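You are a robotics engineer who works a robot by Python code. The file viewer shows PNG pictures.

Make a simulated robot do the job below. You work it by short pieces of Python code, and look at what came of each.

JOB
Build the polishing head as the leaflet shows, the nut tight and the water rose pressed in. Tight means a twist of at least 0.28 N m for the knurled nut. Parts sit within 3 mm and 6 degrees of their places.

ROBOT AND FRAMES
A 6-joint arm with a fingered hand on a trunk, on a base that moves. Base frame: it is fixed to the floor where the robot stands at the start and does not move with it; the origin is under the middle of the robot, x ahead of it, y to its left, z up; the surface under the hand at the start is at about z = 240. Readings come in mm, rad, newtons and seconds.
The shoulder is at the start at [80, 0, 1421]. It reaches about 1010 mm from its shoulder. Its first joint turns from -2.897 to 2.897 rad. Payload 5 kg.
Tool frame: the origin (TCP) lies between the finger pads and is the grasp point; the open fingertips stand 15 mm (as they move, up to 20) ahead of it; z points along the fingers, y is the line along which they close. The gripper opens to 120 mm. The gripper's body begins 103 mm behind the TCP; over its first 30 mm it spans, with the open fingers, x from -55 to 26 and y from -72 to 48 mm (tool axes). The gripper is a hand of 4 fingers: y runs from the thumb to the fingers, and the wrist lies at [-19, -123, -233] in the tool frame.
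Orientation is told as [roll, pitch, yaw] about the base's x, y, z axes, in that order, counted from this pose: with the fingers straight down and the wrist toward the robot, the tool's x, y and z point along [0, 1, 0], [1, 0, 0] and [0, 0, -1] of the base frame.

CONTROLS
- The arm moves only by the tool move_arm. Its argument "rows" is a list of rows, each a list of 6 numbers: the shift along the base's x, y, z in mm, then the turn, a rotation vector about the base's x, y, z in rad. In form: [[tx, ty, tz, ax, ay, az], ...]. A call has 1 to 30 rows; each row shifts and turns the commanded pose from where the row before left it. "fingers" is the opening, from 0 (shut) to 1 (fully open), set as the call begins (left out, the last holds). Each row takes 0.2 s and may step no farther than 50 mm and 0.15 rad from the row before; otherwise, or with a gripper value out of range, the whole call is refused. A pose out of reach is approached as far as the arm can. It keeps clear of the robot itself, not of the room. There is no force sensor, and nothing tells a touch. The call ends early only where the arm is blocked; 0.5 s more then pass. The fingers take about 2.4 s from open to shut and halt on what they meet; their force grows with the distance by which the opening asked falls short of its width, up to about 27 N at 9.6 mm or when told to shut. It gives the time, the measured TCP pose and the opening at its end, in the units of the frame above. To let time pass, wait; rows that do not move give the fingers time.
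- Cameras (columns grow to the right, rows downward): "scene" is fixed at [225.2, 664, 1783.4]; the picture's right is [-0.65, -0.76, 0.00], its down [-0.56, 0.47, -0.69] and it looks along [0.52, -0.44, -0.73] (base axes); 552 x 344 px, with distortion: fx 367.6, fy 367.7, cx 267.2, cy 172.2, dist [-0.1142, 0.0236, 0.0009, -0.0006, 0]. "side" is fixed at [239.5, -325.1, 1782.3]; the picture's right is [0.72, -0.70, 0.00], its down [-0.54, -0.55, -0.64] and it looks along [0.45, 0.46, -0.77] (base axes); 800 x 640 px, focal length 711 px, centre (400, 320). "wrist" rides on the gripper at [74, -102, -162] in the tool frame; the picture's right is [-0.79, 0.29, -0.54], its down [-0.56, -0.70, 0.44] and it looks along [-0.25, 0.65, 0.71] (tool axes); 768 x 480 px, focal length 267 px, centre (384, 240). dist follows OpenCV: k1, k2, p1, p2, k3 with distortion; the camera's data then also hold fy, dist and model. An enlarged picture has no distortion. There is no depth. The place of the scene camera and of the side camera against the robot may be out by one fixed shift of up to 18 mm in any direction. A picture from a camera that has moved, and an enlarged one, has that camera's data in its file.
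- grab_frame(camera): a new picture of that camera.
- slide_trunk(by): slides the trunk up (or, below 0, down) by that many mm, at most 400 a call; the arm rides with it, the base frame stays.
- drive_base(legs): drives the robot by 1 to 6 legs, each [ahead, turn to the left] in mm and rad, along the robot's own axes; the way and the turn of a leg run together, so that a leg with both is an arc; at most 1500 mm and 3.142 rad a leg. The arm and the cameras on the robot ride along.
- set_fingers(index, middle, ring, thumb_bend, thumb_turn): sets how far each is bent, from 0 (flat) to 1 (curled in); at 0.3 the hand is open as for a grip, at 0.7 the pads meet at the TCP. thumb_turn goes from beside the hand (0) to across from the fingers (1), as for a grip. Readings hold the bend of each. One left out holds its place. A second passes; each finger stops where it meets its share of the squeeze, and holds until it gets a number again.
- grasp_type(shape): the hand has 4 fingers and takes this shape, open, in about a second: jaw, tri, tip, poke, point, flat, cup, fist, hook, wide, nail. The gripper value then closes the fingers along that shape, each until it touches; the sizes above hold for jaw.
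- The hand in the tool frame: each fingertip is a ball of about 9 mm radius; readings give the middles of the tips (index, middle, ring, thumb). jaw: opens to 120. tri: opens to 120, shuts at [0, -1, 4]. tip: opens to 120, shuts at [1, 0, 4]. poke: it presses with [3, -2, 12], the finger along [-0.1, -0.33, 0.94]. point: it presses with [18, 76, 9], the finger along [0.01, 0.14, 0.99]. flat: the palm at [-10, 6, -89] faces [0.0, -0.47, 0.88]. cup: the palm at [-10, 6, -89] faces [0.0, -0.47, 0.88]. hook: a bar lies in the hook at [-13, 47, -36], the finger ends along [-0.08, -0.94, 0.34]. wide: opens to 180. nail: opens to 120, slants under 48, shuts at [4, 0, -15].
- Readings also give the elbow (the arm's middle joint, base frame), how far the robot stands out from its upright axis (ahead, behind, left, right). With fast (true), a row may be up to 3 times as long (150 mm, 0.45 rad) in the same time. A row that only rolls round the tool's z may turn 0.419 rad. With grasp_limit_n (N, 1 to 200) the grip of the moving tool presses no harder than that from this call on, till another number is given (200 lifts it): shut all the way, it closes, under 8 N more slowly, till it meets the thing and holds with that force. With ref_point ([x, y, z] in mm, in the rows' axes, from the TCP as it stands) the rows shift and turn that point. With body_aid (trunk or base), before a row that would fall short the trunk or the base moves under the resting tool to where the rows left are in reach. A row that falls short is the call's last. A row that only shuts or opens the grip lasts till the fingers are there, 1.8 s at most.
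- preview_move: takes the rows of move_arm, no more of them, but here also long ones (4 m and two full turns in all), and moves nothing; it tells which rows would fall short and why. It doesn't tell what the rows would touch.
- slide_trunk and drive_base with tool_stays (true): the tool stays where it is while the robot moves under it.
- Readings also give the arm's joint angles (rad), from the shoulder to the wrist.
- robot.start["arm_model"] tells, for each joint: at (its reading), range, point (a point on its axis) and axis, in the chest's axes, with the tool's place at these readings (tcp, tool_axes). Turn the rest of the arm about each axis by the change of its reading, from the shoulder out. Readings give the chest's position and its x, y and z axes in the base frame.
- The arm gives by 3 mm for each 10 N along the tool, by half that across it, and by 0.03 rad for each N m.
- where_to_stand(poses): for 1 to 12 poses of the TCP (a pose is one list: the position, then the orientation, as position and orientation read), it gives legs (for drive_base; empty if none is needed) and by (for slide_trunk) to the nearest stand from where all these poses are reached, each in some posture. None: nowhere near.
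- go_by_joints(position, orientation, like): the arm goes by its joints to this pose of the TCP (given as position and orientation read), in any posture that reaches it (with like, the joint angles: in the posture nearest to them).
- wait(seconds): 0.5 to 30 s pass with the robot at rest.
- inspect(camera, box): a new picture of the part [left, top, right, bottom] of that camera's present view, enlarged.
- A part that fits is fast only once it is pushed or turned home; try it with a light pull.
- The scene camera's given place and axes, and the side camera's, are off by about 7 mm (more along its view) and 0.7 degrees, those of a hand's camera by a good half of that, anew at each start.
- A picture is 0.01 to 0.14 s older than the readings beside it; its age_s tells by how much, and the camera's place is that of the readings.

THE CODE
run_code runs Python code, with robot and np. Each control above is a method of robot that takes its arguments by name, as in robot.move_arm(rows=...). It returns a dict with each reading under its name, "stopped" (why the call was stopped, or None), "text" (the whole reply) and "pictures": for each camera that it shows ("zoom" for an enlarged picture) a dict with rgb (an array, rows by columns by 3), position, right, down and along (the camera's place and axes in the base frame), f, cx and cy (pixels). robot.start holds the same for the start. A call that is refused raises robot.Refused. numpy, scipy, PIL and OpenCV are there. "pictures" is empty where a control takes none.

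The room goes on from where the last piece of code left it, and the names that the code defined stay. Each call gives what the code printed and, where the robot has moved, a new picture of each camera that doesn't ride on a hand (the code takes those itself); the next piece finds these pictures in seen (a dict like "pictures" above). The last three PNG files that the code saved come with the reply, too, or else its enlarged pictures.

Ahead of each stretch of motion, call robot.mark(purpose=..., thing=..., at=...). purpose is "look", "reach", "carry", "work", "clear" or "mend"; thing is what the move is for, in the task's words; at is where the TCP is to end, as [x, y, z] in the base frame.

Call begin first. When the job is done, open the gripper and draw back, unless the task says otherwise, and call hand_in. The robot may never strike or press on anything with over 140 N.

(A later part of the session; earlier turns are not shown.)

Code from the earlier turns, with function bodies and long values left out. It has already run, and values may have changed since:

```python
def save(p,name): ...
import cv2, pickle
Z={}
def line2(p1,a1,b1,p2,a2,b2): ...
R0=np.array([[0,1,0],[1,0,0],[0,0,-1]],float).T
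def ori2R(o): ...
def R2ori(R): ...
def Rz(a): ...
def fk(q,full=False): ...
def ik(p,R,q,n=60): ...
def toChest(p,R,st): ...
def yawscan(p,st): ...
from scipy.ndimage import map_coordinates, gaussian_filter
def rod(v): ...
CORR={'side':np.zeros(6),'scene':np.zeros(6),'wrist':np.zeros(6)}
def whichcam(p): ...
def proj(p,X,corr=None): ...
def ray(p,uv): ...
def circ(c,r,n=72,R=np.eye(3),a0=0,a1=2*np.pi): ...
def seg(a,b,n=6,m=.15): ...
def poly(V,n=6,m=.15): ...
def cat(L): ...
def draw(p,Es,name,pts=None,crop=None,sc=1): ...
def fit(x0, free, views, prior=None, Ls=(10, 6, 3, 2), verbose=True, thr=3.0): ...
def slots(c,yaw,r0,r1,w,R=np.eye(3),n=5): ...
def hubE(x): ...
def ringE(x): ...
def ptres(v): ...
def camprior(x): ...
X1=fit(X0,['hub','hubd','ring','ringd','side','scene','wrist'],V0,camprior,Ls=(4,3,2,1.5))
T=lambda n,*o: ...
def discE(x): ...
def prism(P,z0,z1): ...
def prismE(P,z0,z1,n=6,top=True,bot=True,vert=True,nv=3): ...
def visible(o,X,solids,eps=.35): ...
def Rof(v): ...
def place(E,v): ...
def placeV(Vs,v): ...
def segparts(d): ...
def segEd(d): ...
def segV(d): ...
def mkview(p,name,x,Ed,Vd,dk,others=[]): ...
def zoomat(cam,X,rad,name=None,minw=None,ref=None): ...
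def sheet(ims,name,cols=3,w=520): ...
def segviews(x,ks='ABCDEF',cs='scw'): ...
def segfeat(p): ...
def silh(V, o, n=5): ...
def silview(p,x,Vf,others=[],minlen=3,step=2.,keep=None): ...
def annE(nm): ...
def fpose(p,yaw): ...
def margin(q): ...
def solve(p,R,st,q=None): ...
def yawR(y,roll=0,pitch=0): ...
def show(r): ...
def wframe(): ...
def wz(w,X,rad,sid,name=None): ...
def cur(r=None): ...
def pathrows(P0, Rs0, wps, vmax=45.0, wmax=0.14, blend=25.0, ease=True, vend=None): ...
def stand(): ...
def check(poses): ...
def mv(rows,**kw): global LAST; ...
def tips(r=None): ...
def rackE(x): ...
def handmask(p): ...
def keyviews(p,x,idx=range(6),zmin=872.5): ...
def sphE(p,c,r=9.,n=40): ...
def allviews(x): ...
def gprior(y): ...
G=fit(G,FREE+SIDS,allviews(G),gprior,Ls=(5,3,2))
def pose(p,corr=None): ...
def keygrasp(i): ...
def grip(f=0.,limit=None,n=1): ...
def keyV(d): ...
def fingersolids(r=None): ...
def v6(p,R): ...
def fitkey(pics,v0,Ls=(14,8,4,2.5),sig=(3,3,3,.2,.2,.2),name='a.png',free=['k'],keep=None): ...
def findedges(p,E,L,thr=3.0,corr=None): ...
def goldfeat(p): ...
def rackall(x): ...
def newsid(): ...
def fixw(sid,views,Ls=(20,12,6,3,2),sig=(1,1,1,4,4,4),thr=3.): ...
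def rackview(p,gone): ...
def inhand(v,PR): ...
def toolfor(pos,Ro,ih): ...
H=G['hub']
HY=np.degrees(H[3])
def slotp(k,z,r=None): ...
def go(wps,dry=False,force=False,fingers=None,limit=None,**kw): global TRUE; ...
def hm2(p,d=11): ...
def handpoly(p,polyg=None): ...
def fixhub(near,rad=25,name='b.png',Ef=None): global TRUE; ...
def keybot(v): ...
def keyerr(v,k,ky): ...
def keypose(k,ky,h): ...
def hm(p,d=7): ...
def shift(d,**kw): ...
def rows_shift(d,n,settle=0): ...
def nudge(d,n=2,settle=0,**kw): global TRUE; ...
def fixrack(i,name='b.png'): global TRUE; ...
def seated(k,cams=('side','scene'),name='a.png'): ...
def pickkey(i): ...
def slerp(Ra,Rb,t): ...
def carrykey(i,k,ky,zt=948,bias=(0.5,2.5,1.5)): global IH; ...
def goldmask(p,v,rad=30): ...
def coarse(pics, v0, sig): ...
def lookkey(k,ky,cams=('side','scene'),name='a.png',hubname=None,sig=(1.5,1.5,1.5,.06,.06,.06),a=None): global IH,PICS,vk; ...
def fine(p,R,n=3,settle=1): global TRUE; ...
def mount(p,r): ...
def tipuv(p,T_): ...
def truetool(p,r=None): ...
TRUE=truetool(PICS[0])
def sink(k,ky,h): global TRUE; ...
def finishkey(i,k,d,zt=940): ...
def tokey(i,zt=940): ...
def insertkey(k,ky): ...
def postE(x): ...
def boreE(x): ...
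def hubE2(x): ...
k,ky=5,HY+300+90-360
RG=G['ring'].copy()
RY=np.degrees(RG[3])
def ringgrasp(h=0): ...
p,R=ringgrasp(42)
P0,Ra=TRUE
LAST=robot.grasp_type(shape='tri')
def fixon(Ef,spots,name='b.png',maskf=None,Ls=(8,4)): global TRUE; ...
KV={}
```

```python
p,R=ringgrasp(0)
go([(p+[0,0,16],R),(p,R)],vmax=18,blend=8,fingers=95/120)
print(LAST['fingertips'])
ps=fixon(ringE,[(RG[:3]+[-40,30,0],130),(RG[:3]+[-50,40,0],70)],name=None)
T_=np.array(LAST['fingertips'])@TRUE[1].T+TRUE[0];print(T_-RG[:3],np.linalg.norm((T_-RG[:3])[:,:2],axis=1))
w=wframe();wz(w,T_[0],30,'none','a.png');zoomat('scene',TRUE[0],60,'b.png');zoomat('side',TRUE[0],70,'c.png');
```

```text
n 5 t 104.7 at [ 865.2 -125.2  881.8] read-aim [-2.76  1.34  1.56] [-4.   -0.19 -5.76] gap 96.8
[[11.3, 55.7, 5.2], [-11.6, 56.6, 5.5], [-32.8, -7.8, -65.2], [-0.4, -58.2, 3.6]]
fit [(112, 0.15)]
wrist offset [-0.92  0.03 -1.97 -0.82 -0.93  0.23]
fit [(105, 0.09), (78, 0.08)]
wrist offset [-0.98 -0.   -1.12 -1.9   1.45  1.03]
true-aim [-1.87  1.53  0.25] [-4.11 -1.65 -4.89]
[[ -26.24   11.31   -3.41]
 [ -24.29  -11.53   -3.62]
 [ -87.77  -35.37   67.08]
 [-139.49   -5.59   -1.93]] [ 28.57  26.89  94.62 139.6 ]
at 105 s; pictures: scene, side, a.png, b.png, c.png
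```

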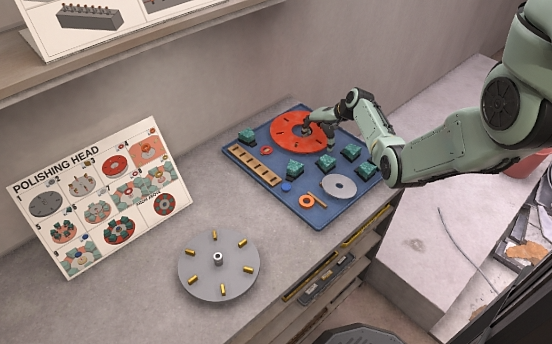

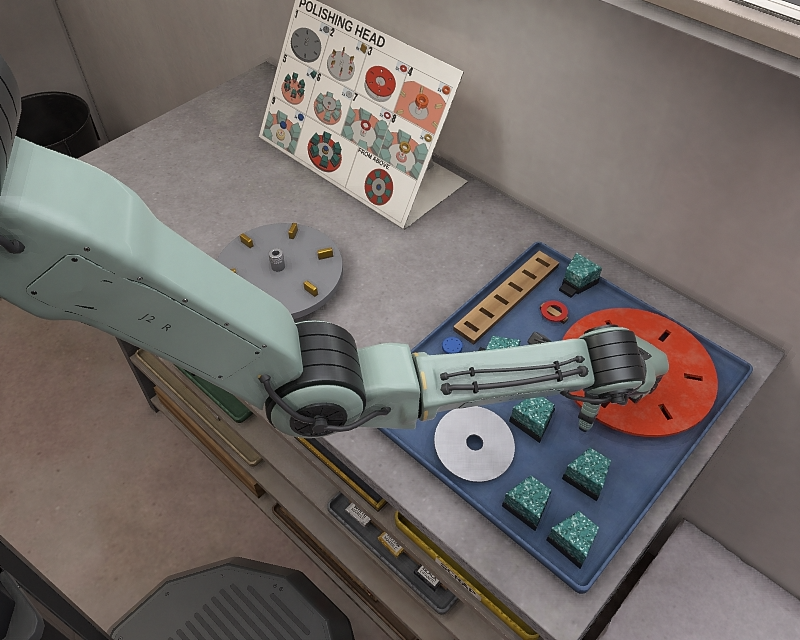

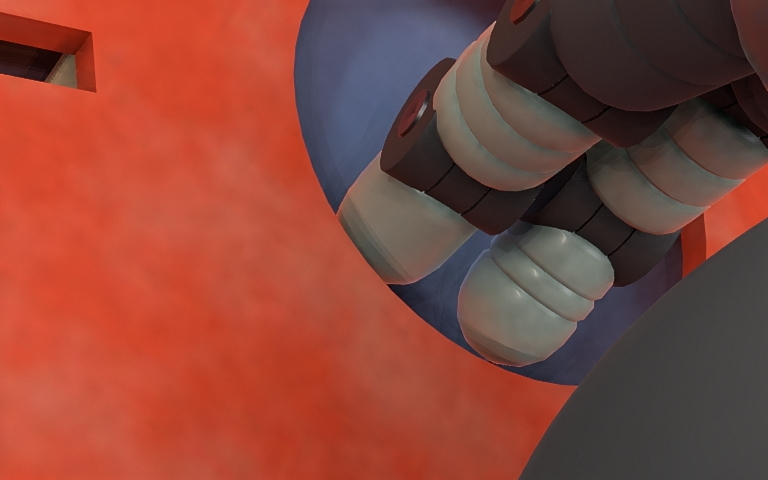

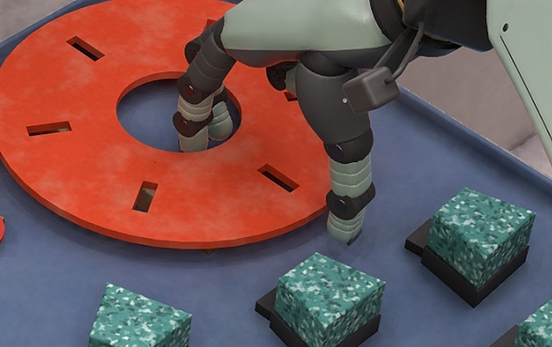

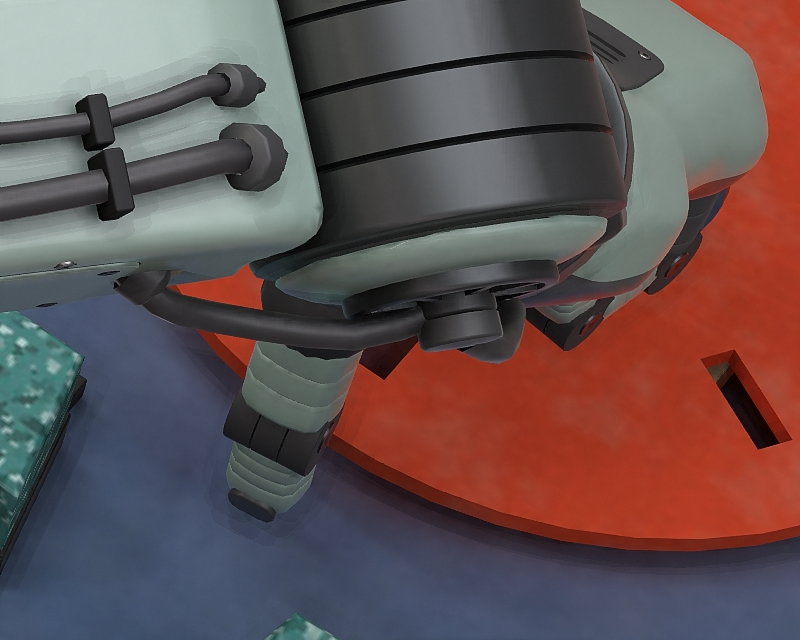

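```python
grip(0,200)
robot.mark(purpose='carry',thing='red ring',at=[613,393,893])
go([(TRUE[0]+[0,0,32],TRUE[1])],vmax=9)
print(LAST['fingertips'])
def ringE2(x):
    v=x['rg'];R=rod([v[4],v[5],0]);c=v[:3];return cat([circ(c,G['ringd'][0],120,R),circ(c,G['ringd'][4],40,R),slots(c,v[3],*G['ringd'][1:4],R=R)])
w=wframe();save(w,'a.png');pc=zoomat('scene',RG[:3]+[0,0,30],125,'b.png');ps_=zoomat('side',RG[:3]+[0,0,30],130,'c.png')
```

```text
grip t 106.4 gap 78.5 [[10.8, 50.5, 4.3], [-10.8, 51.2, 4.2], [-33.3, -8.5, -68.5], [0.0, -45.0, 4.4]] [864.9, -125.2, 881.4]
n 6 t 108.5 at [ 865.7 -123.9  916.4] read-aim [-0.39  1.12  3.91] [ 2.12  1.55 -0.87] gap 73.4
[[10.2, 50.0, 5.0], [-10.8, 49.6, 4.2], [-33.2, -5.2, -78.2], [0.0, -45.0, 4.4]]
at 109 s; pictures: scene, side, a.png, b.png, c.png
```

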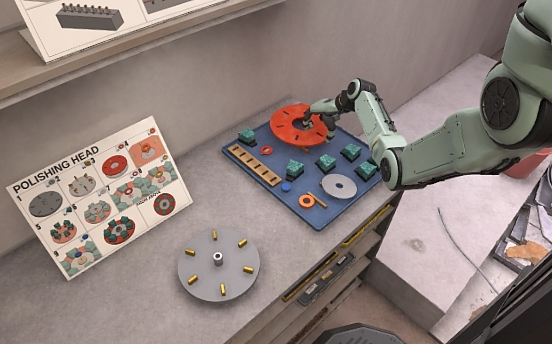

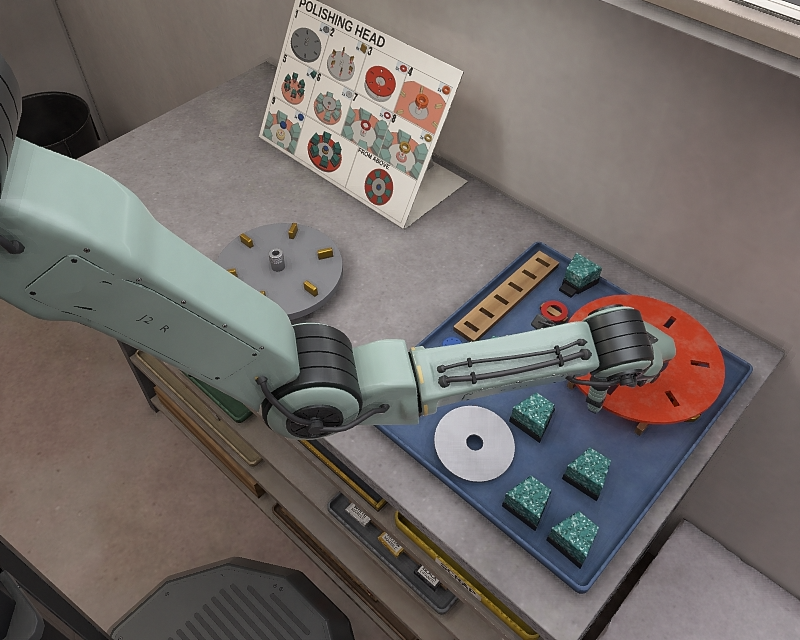

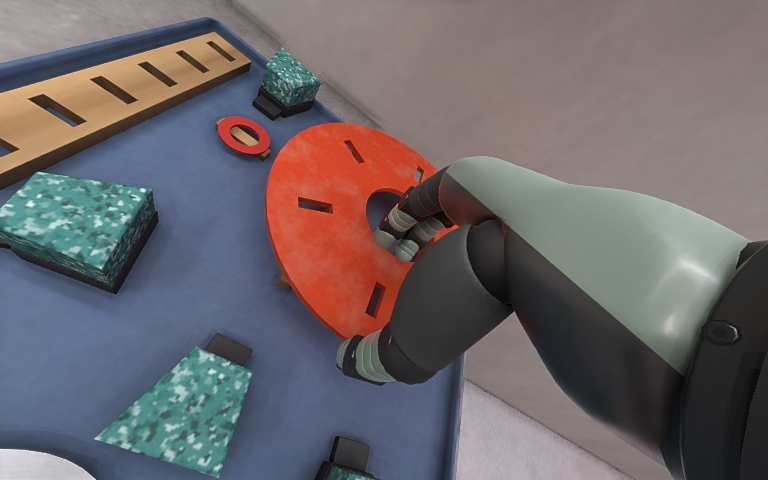

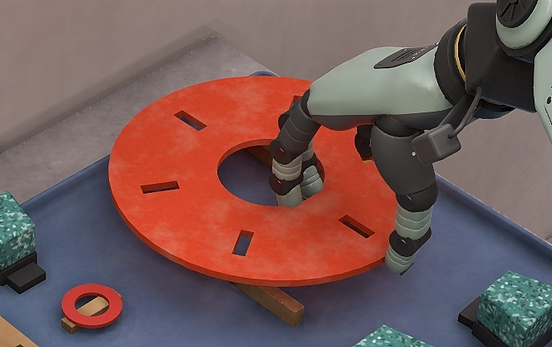

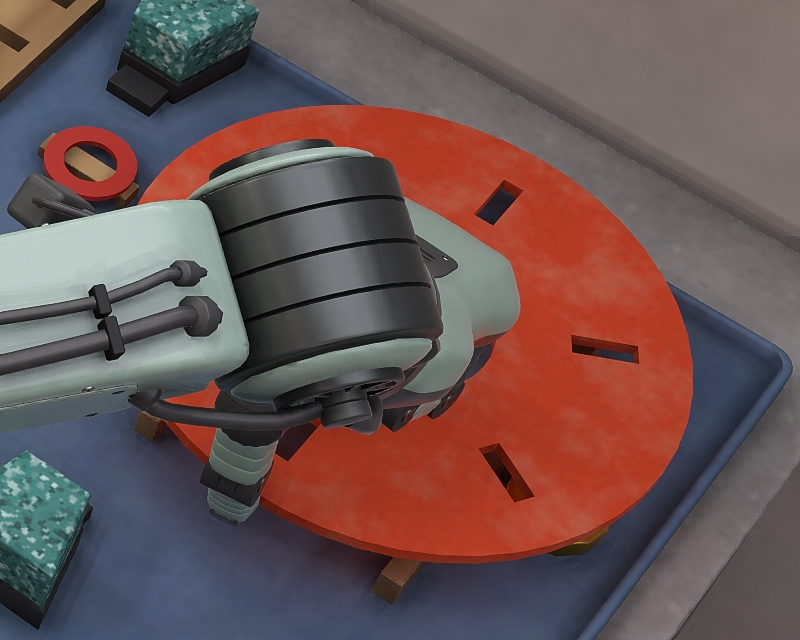

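```python
def redfeat(p):
    q={k:v for k,v in p.items() if k!='_g'};a=gaussian_filter(p['rgb'].astype(np.float32),(1,1,0))
    red=(a[...,0]>a[...,1]*1.55)&(a[...,0]>60);q['mask']=cv2.dilate(red.astype(np.uint8),np.ones((5,5),np.uint8))>0
    q['mask']&=hm(p,9);return q
def lookring(v0,name='a.png',Ls=(20,10,5,3,2),Ef=ringE2,key='rg',rad=128,feat=redfeat,sig=(5,5,5,.1,.1,.1)):
    global TRUE
    v0=np.array(v0,float);pc=feat(zoomat('scene',v0[:3],rad));ps_=feat(zoomat('side',v0[:3],rad))
    w=wframe();sid=newsid();pw=feat(wz(w,v0[:3]+TRUE[1][:,0]*rad*.25,rad,sid));pw['mask']&=handpoly(pw)
    x=fit({key:v0,sid:np.zeros(6)},[key,sid],[(p,Ef) for p in (pc,ps_,pw)],Ls=Ls,prior=lambda y:np.r_[y[sid]/[1.3,1.3,1.3,3,3,3],(y[key]-v0)/sig])
    CORR[sid]=x[sid];old=TRUE;TRUE=truetool(pw);print('true-aim',TRUE[0]-old[0],'woff',x[sid]);v=x[key];print(key,v[:3],np.degrees(v[3:]))
    if name: sheet([draw(p,[Ef(x)],None) for p in (pc,ps_,pw)],name,cols=3,w=560)
    return v
vr=lookring(np.r_[RG[:3]+[-3,0,30],RG[3],0,0.02]);IHR=inhand(vr,TRUE);print(IHR[0],np.degrees(cv2.Rodrigues(IHR[1]@R0)[0].ravel()))
```

```text
fit [(181, 0.06), (154, 0.11), (118, 0.09)]
true-aim [0.35 0.87 1.94] woff [-0.95 -1.01 -1.13 -1.72 -0.98  0.38]
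rg [ 948.04 -121.63  911.94] [ 3.35 -0.02  0.55]
[-1.14 81.63  2.51] [ 0.55  0.25 -0.78]
at 109 s; pictures: a.png
```

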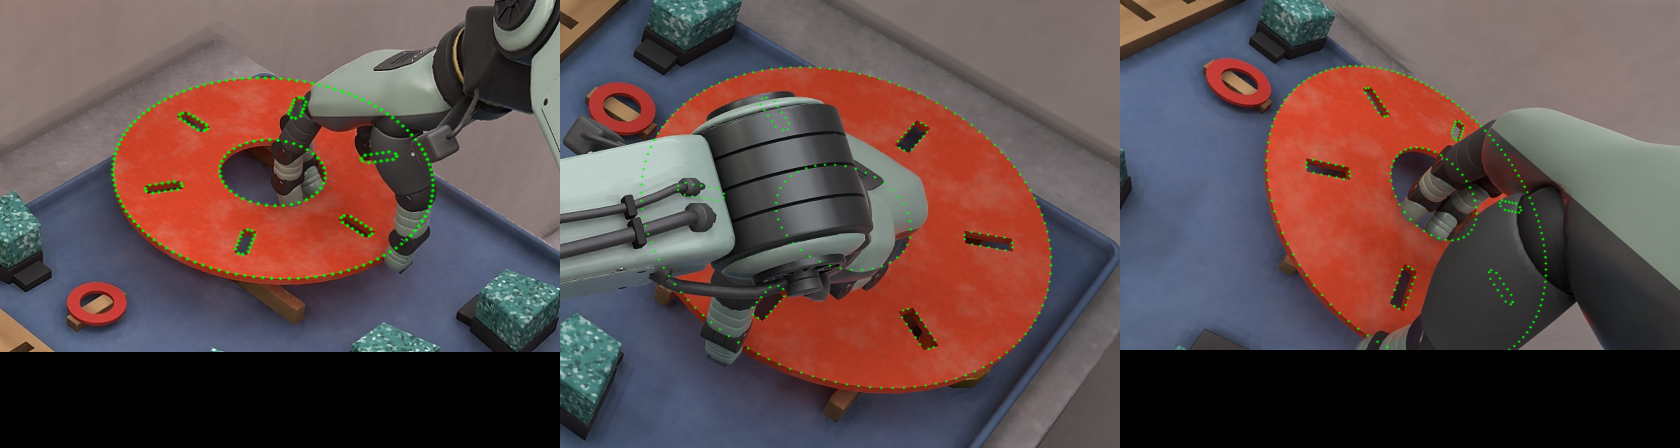

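```python
def ringpose(ztop): return toolfor([H[0],H[1],ztop],Rz(H[3]),IHR)
p,R=ringpose(908.5);P0,Ra=TRUE
go([(np.r_[P0[:2]*.96+p[:2]*.04,948],slerp(Ra,R,.04)),(np.r_[p[:2],950],R),(p,R)],vmax=36,blend=24)
print(LAST['fingertips'])
vr=lookring(np.r_[H[:2],908.5,H[3],0,0]);IHR=inhand(vr,TRUE);print(vr[:2]-H[:2],np.degrees(vr[3]-H[3]))
Z['s_nut']=zoomat('side',[945,-215,865],35,'b.png');Z['c_nut']=zoomat('scene',[945,-215,865],35,'c.png')
```

```text
n 20 t 113.0 at [609.5 394.4 913.6] read-aim [-1.02  0.39  3.38] [  5.21 -11.35  -0.45] gap 59.8
[[11.8, 42.3, 5.0], [-10.7, 45.9, 4.2], [-33.2, -5.2, -78.2], [0.3, -35.2, 3.0]]
fit [(188, 0.08), (164, 0.13), (121, 0.1)]
true-aim [-2.23  0.07  2.53] woff [-1.82 -0.54 -1.   -1.58  0.83  0.26]
rg [679.02 436.39 901.8 ] [34.01  0.74 -0.08]
[-1.23 -0.11] 1.0652108114361323
at 113 s; pictures: scene, side, a.png, b.png, c.png
```

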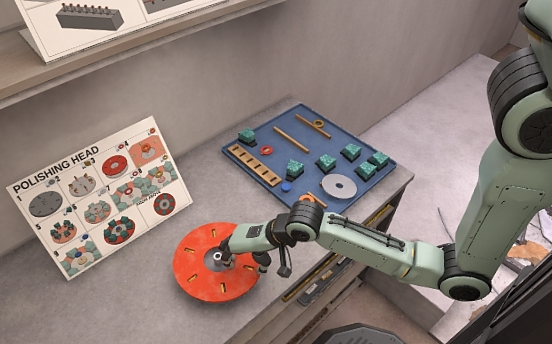

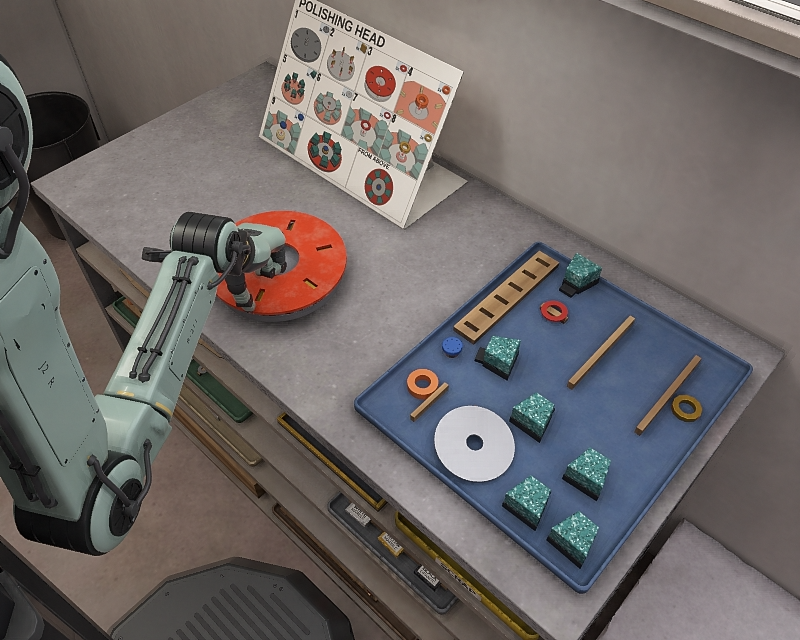

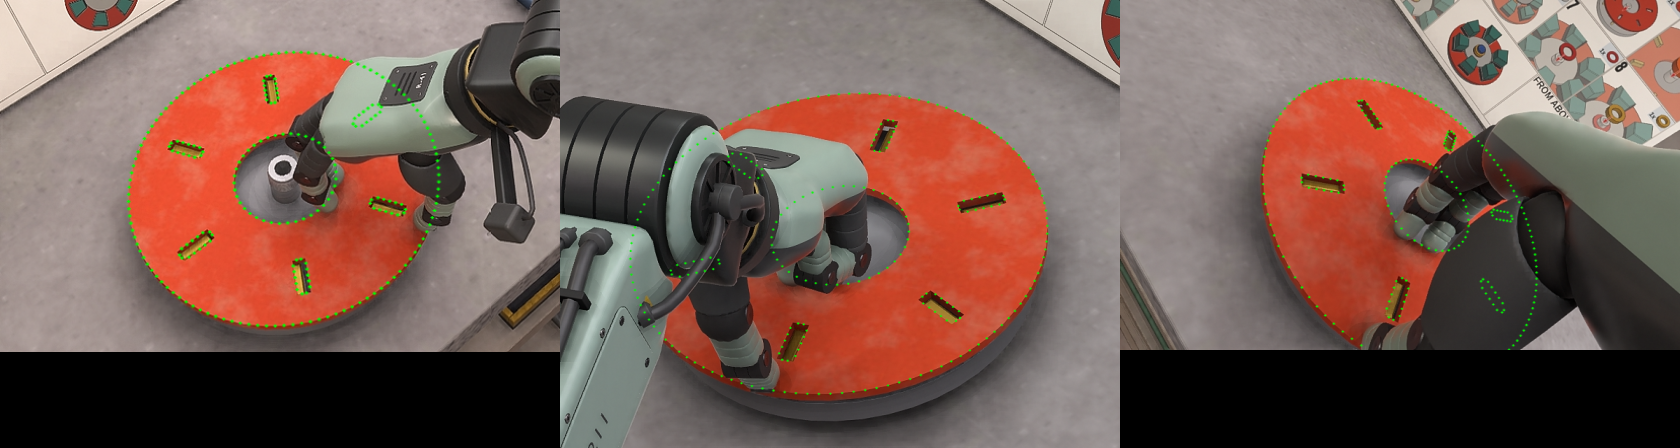

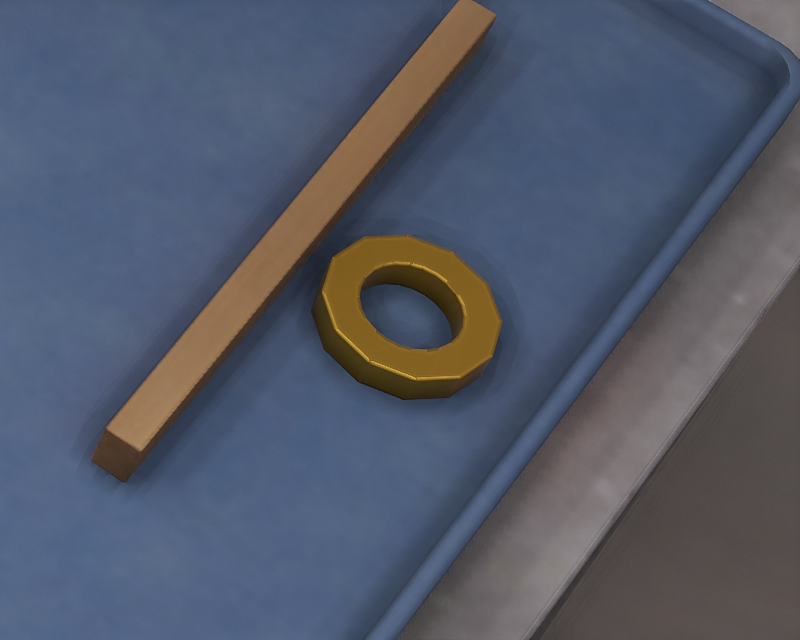

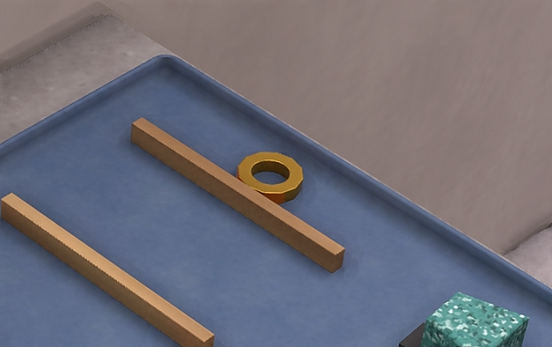

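```python
ims=[]
for j in range(6):
    c=slotp(j,897);row=[]
    for cam in ('scene','side'):
        p=zoomat(cam,c,15);u=proj(p,c)[0];s_=int(p['f']/np.linalg.norm(pose(p)[1]-c)*22)
        kt=place(poly([(-3,-12,0),(3,-12,0),(3,12,0),(-3,12,0)],4),KV[j])
        ims.append(draw(p,[kt],None,crop=(int(u[0]-s_),int(u[1]-s_),int(u[0]+s_),int(u[1]+s_)),sc=3))
sheet(ims,'a.png',cols=6,w=270)
w=wframe();wz(w,TRUE[0],65,'none','b.png')
T_=np.array(LAST['fingertips'])@TRUE[1].T+TRUE[0];print(T_-vr[:3],np.linalg.norm((T_-vr[:3])[:,:2],axis=1),LAST['bend'])
pr=Z['s_ring'];draw(pr,[circ(np.array(X1['ring'][:3])*0+RG[:3]-[0,0,t_],120.8,200) for t_ in (5,6,7)],'c.png',crop=(60,440,420,640),sc=3);
```

```text
[[ -41.16   -9.72    6.84]
 [ -26.12  -26.83    7.81]
 [ -59.03  -73.81   89.16]
 [-100.58  -60.82    7.18]] [ 42.29  37.45  94.51 117.54] [0.48, 0.46, 1.0, 0.53, 1.0]
at 113 s; pictures: a.png, b.png, c.png
```

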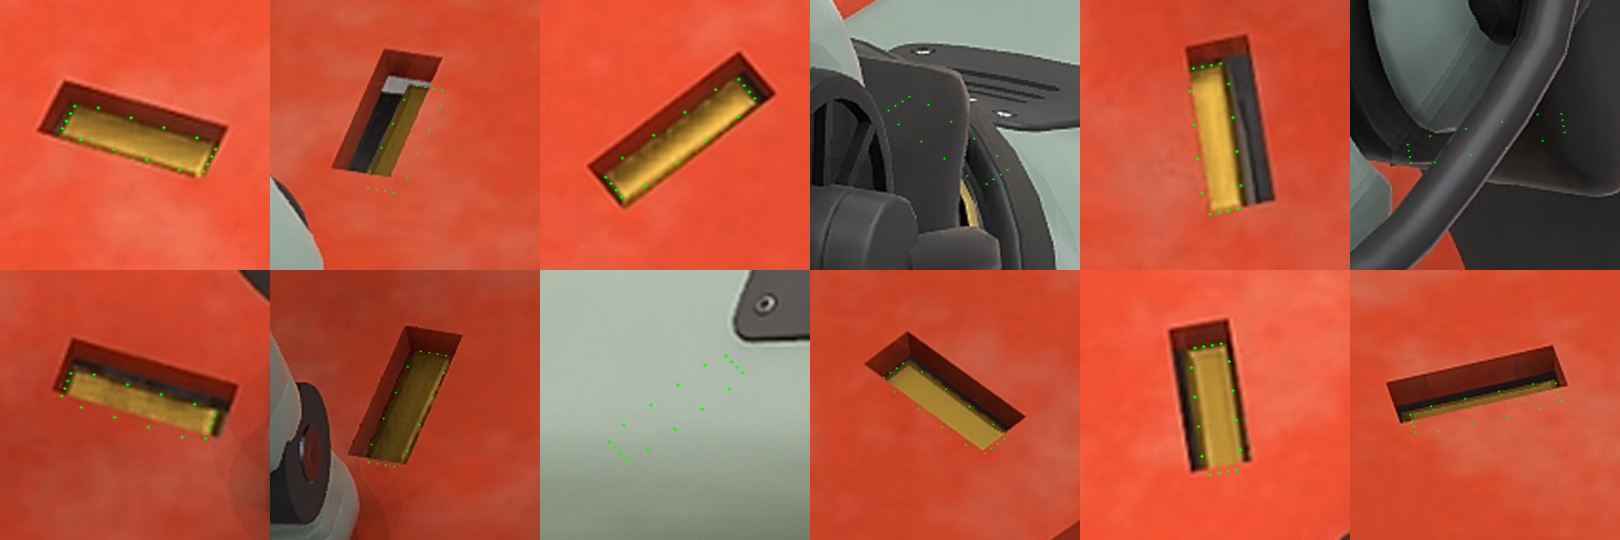

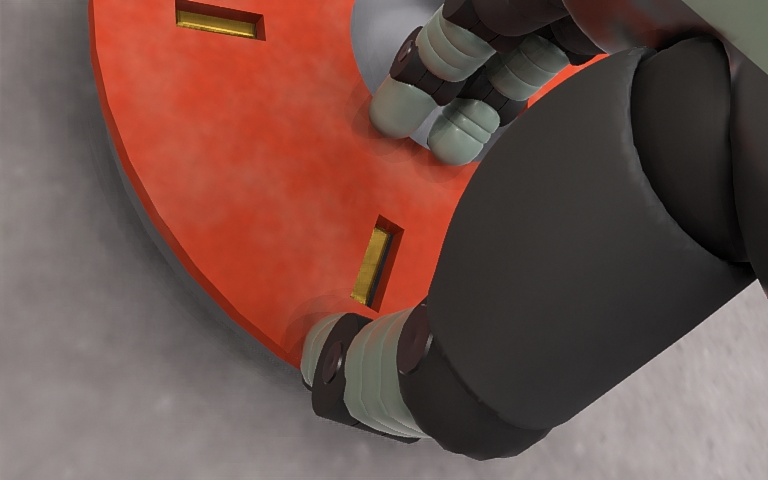

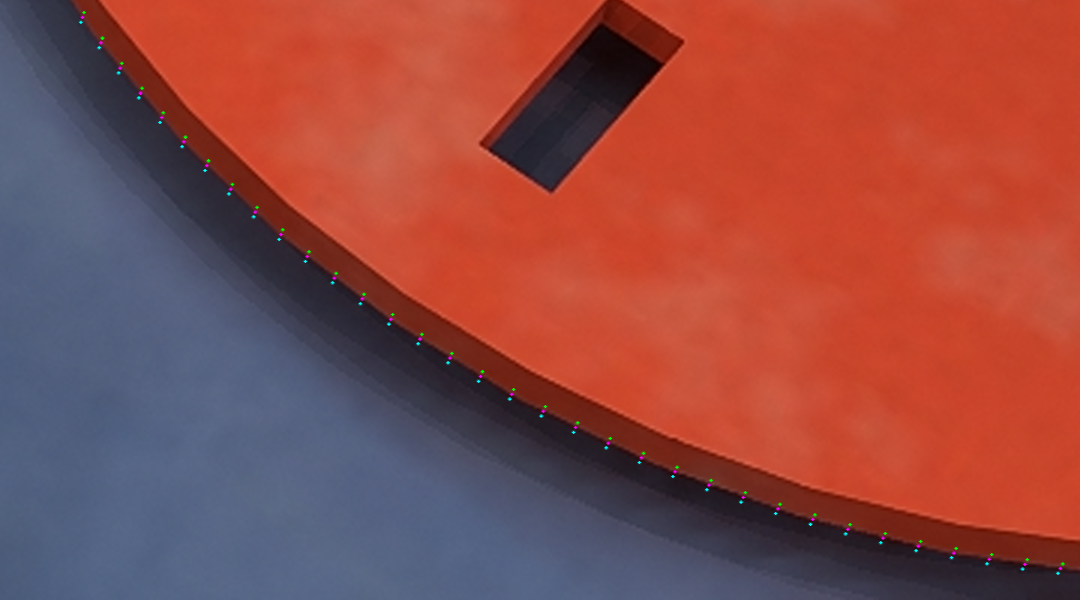

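```python
robot.mark(purpose='mend',thing='red ring',at=[612,393,903])
grip(95/120)
vr=lookring(vr,Ls=(6,3,2),name=None)
def ringgrip2(v): R=yawR(np.degrees(v[3]));return v[:3]-78.0*R[:,1]+[0,0,-3.0+4.5-.7],R
if vr[2]>898:
    p,R=ringgrip2(vr);p1=p.copy();p1[2]=TRUE[0][2]-1.5
    go([(p1,R),(p,R)],vmax=8,blend=2)
    vr=lookring(vr,Ls=(6,3,2))
    T_=np.array(LAST['fingertips'])@TRUE[1].T+TRUE[0];print(T_-vr[:3],np.linalg.norm((T_-vr[:3])[:,:2],axis=1))
```

```text
grip t 114.2 gap 95.7 [[10.4, 55.3, 5.5], [-10.8, 56.5, 4.8], [-33.1, -7.9, -65.1], [0.0, -58.0, 3.9]] [608.3, 392.5, 910.5]
fit [(194, 0.09), (144, 0.11), (113, 0.25)]
true-aim [ 0.47 -0.51 -4.07] woff [-1.08 -0.96 -0.78  0.68  0.06  1.59]
rg [679.69 435.8  896.37] [33.35  4.01  3.08]
at 114 s; pictures: scene, side, 436_zoom.png, 437_zoom.png, 439_zoom.png
```

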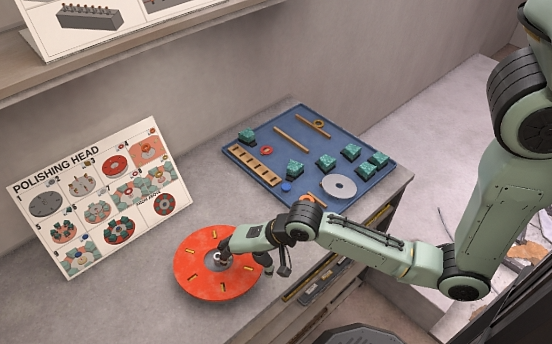

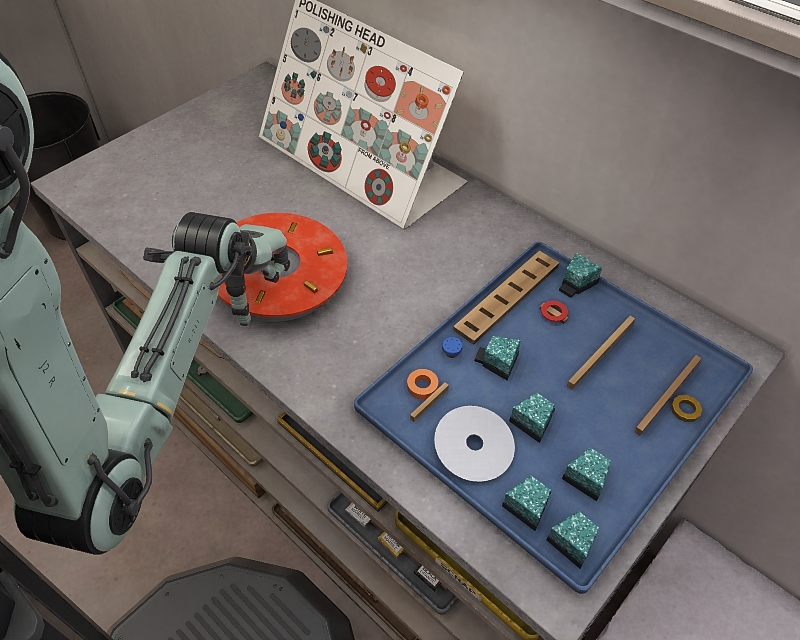

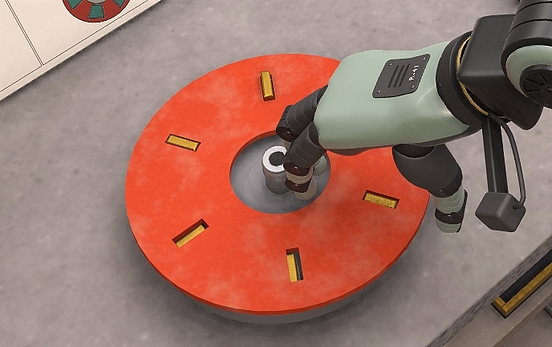

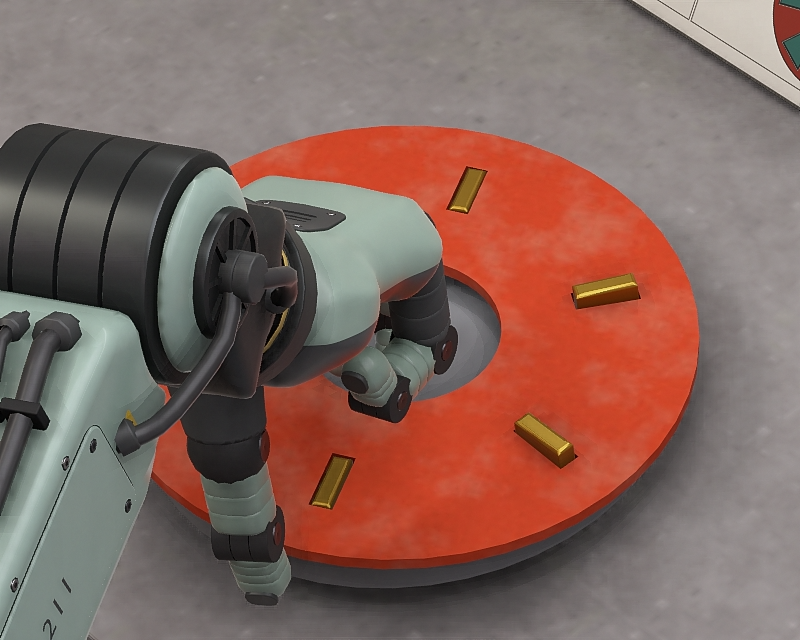

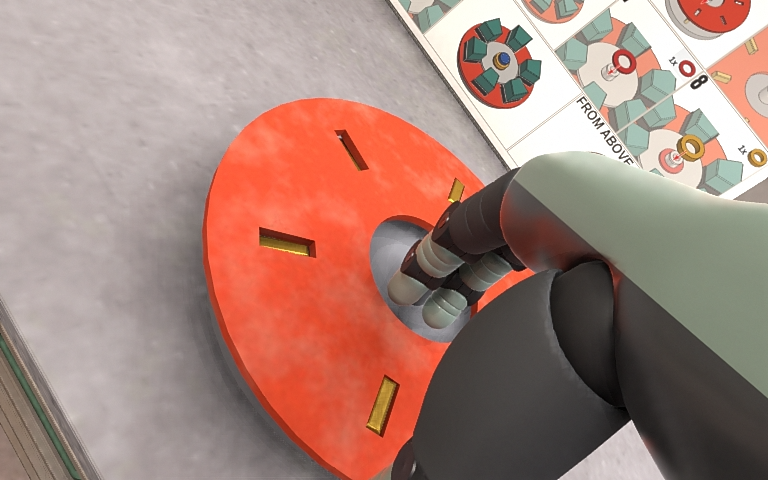

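```python
R=yawR(33.);c=np.r_[vr[:2],0]
p1=c-79.5*R[:,1]+[0,0,897.8];go([(np.r_[p1[:2],TRUE[0][2]-2],R),(p1,R)],vmax=8,blend=2)
T_=np.array(LAST['fingertips'])@TRUE[1].T+TRUE[0];print(T_-vr[:3],np.linalg.norm((T_-vr[:3])[:,:2],axis=1))
nudge(R[:,1]*3.6,3,settle=1,fingers=84/120)
vr=lookring(vr,Ls=(25,12,6,3,2))
T_=np.array(LAST['fingertips'])@TRUE[1].T+TRUE[0];print(T_-vr[:3],np.linalg.norm((T_-vr[:3])[:,:2],axis=1))
```

```text
n 4 t 115.5 at [612.8 390.9 901.8] read-aim [-0.22 -1.6   4.  ] [-0.05 -3.61 -5.96] gap 94.2
[[ -25.96   -4.46   -4.07]
 [ -15.07  -23.98   -3.67]
 [ -55.27  -75.36   66.53]
 [-115.32  -74.89   -2.47]] [ 26.34  28.32  93.46 137.5 ]
t 116.8 read [616.8, 393.2, 900.4] aim [616.04 394.46 897.8 ] [11.0, 50.2, 4.8] [0.2, -52.0, 3.7]
fit [(192, 0.09), (144, 0.12), (122, 0.13)]
true-aim [-1.47 -1.82  1.51] woff [-0.43 -0.12 -1.   -0.81 -1.13  1.34]
rg [679.79 435.87 896.26] [33.37  4.    3.11]
[[ -28.91   -6.84   -1.67]
 [ -18.02  -26.94   -2.51]
 [ -54.21  -75.25   68.23]
 [-109.07  -71.16   -0.77]] [ 29.71  32.41  92.75 130.23]
at 117 s; pictures: scene, side, a.png
```

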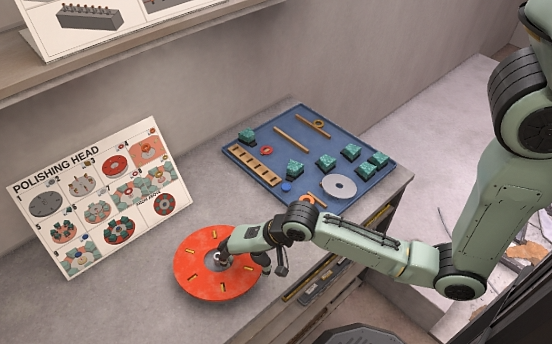

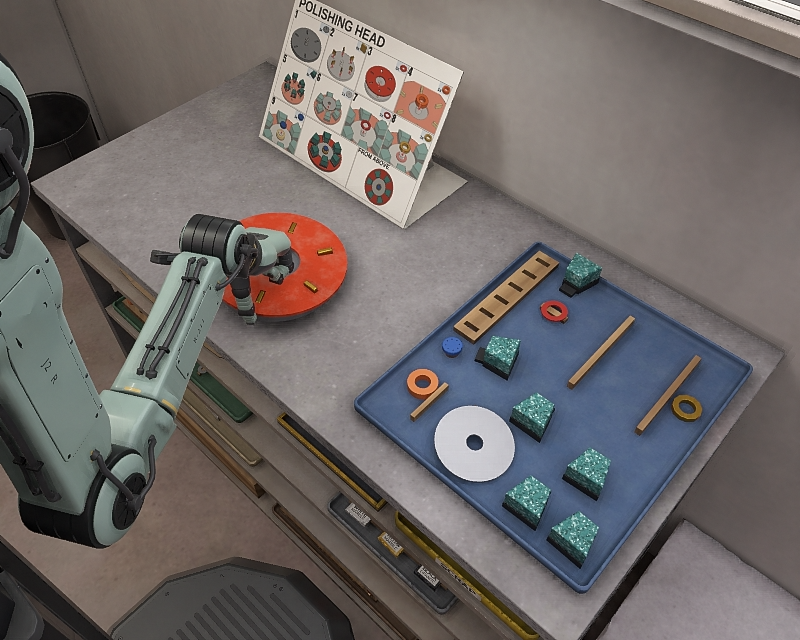

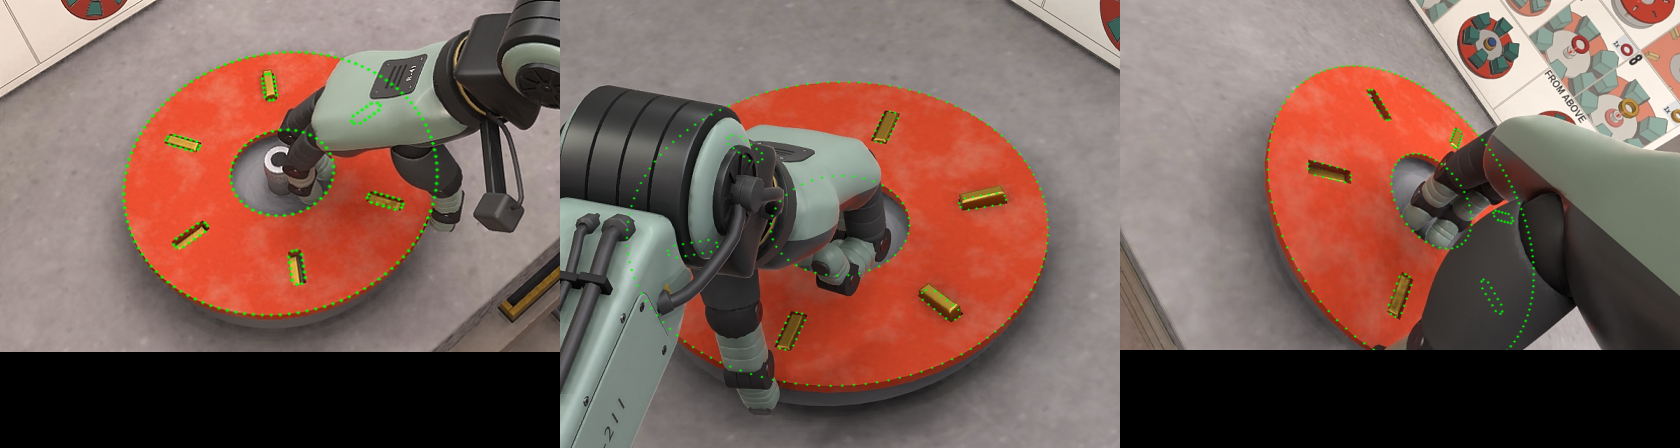

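```python
w=wframe();wz(w,np.r_[H[:2],900]-R[:,1]*15,25,'none','a.png');zoomat('scene',np.r_[H[:2],900],20,'b.png')
ims=[]
for j in range(6):
    c=slotp(j,897)
    for cam in ('scene','side' if j in (0,3,4,5) else 'wrist'):
        p=zoomat(cam,c,15,ref=w if cam=='wrist' else None);u=proj(p,c)[0];s_=min(int(p['f']/np.linalg.norm(pose(p)[1]-c)*22),170)
        ims.append(draw(p,[],None,crop=(max(0,int(u[0]-s_)),max(0,int(u[1]-s_)),int(u[0]+s_),int(u[1]+s_)),sc=3))
sheet(ims,'c.png',cols=6,w=270)
```

```text
at 117 s; pictures: a.png, b.png, c.png
```

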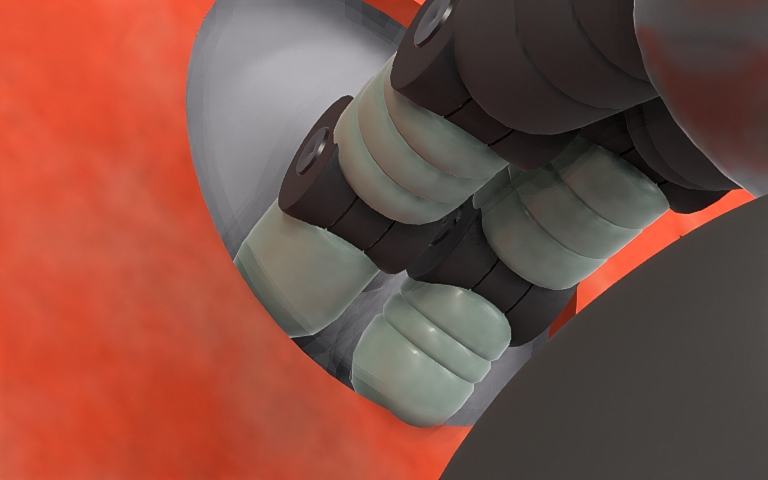

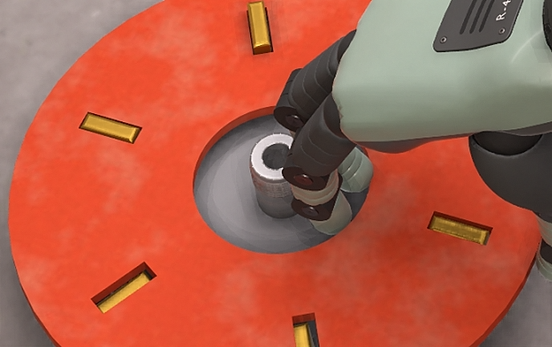

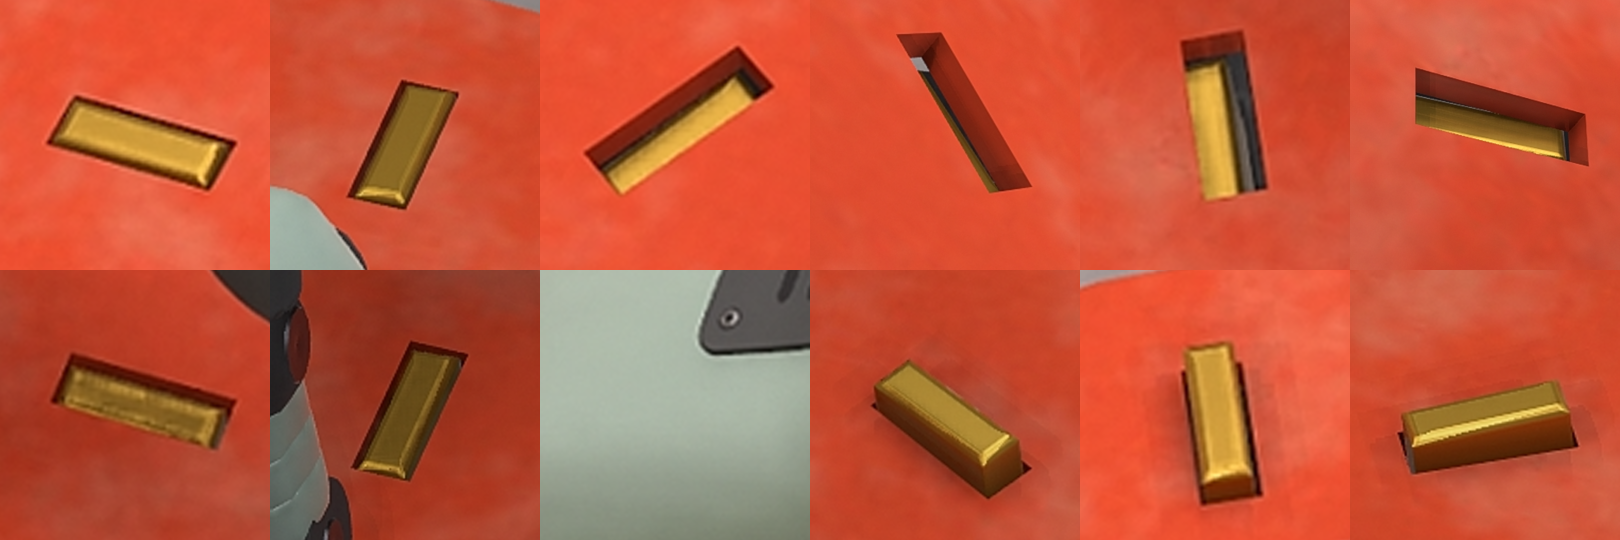

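```python
th_=np.array(LAST['fingertips'][3]);tw=TRUE[0]+TRUE[1]@th_
R2=yawR(33,0,-11);tw2=tw+[0,0,-1.5]
dirp=np.array([np.cos(np.radians(45)),np.sin(np.radians(45)),0])
go([(tw2-R2@th_,R2),(tw2+dirp*4-R2@th_,R2)],vmax=3,wmax=.07,blend=.5)
vr=lookring(vr,Ls=(25,12,6,3,2))
T_=np.array(LAST['fingertips'])@TRUE[1].T+TRUE[0];print(T_-vr[:3],np.linalg.norm((T_-vr[:3])[:,:2],axis=1))
```

```text
n 7 t 118.1 at [615.7 394.9 903.8] read-aim [-0.18  0.11 -3.74] [-37.08  64.15   3.66] gap 84.8
fit [(196, 0.09), (154, 0.14), (120, 0.12)]
true-aim [-1.14 -0.37 -4.08] woff [-1.6  -2.1  -0.17 -0.01 -0.6  -0.49]
rg [679.98 436.1  895.93] [33.38  2.76  4.08]
[[ -29.05   -4.89    8.64]
 [ -15.01  -21.88    9.09]
 [ -59.99  -77.92   71.22]
 [-108.04  -70.35   -3.04]] [ 29.46  26.53  98.34 128.93]
at 118 s; pictures: scene, side, a.png
```

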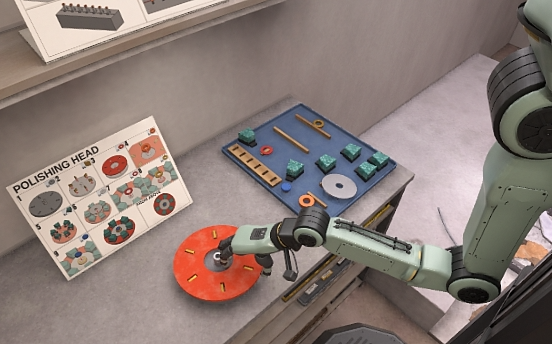

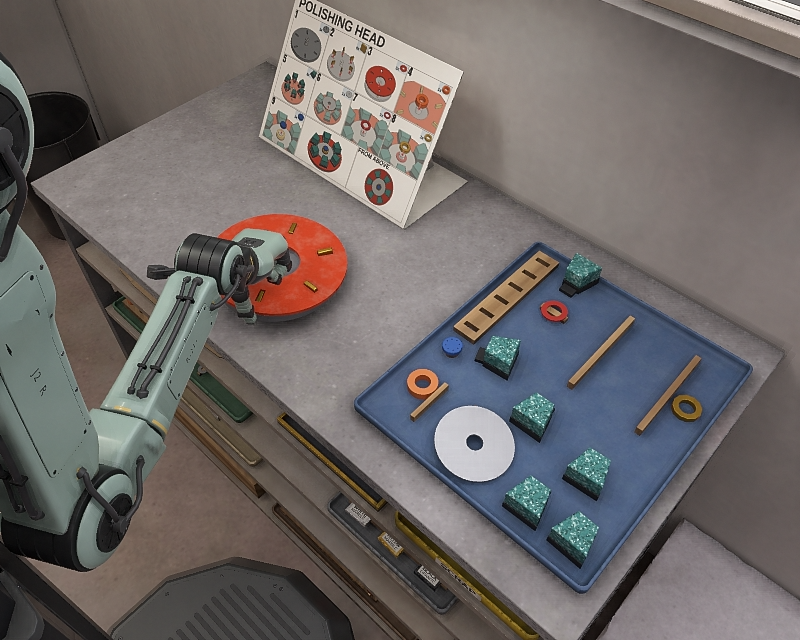

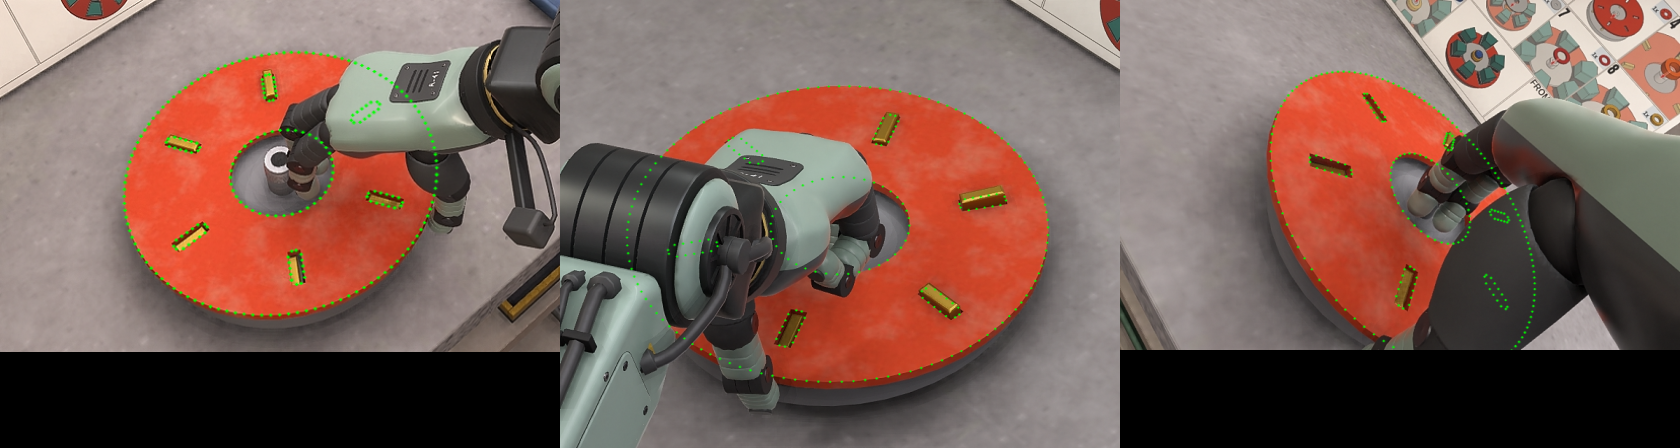

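```python
print(LAST['text'])
w=wframe();ims=[]
for j in (1,2,3):
    c=slotp(j,897)
    for cam in ('scene','wrist'):
        p=zoomat(cam,c,15,ref=w if cam=='wrist' else None);u=proj(p,c)[0];s_=min(int(p['f']/np.linalg.norm(pose(p)[1]-c)*22),170)
        kt=place(poly([(-3,-12,0),(3,-12,0),(3,12,0),(-3,12,0)],6),KV[j]);sb=slots(vr[:3]+rod([vr[4],vr[5],0])@[0,0,-6],vr[3],*G['ringd'][1:4],R=rod([vr[4],vr[5],0]),n=8)
        ims.append(draw(p,[kt,sb] if cam=='scene' else [],None,crop=(max(0,int(u[0]-s_)),max(0,int(u[1]-s_)),int(u[0]+s_),int(u[1]+s_)),sc=4))
sheet(ims,'c.png',cols=4,w=400)
```

```text
time: 118.1
position: [615.7, 394.9, 903.8]
orientation: [0.004, -0.118, 0.579]
finger_gap: 84.8
shape: tri
bend: [0.42, 0.42, 0.95, 0.41, 0.99]
fingertips: [[11.0, 50.2, 4.8], [-10.9, 52.7, 4.6], [-33.1, -7.9, -65.1], [-0.6, -52.4, 4.5]]
joint angles: [-0.492, -0.284, 0.0, 1.995, 0.03, -0.948, -0.038]
elbow: [210.8, 119.4, 1110.5]
out of reach, approached as far as the arm can: row 4 (row 4: the arm would meet the robot's body; short by 3.0 mm and 0.052 rad)
joints allow a turn about the tool's z of: [1.92, -2.094]
trunk travel left (down, up): [-793.0, 47.0]
robot x, y, heading: [197.1, 156.7, 0.056]
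stands out: [514.0, 296.0, 338.0, 338.0]
chest position: [195.3, 153.9, 1513.7]
chest axes: [[0.9985, 0.0548, 0.0], [-0.0548, 0.9985, 0.0001], [0.0001, -0.0001, 1.0]]
at 118 s; pictures: c.png
```

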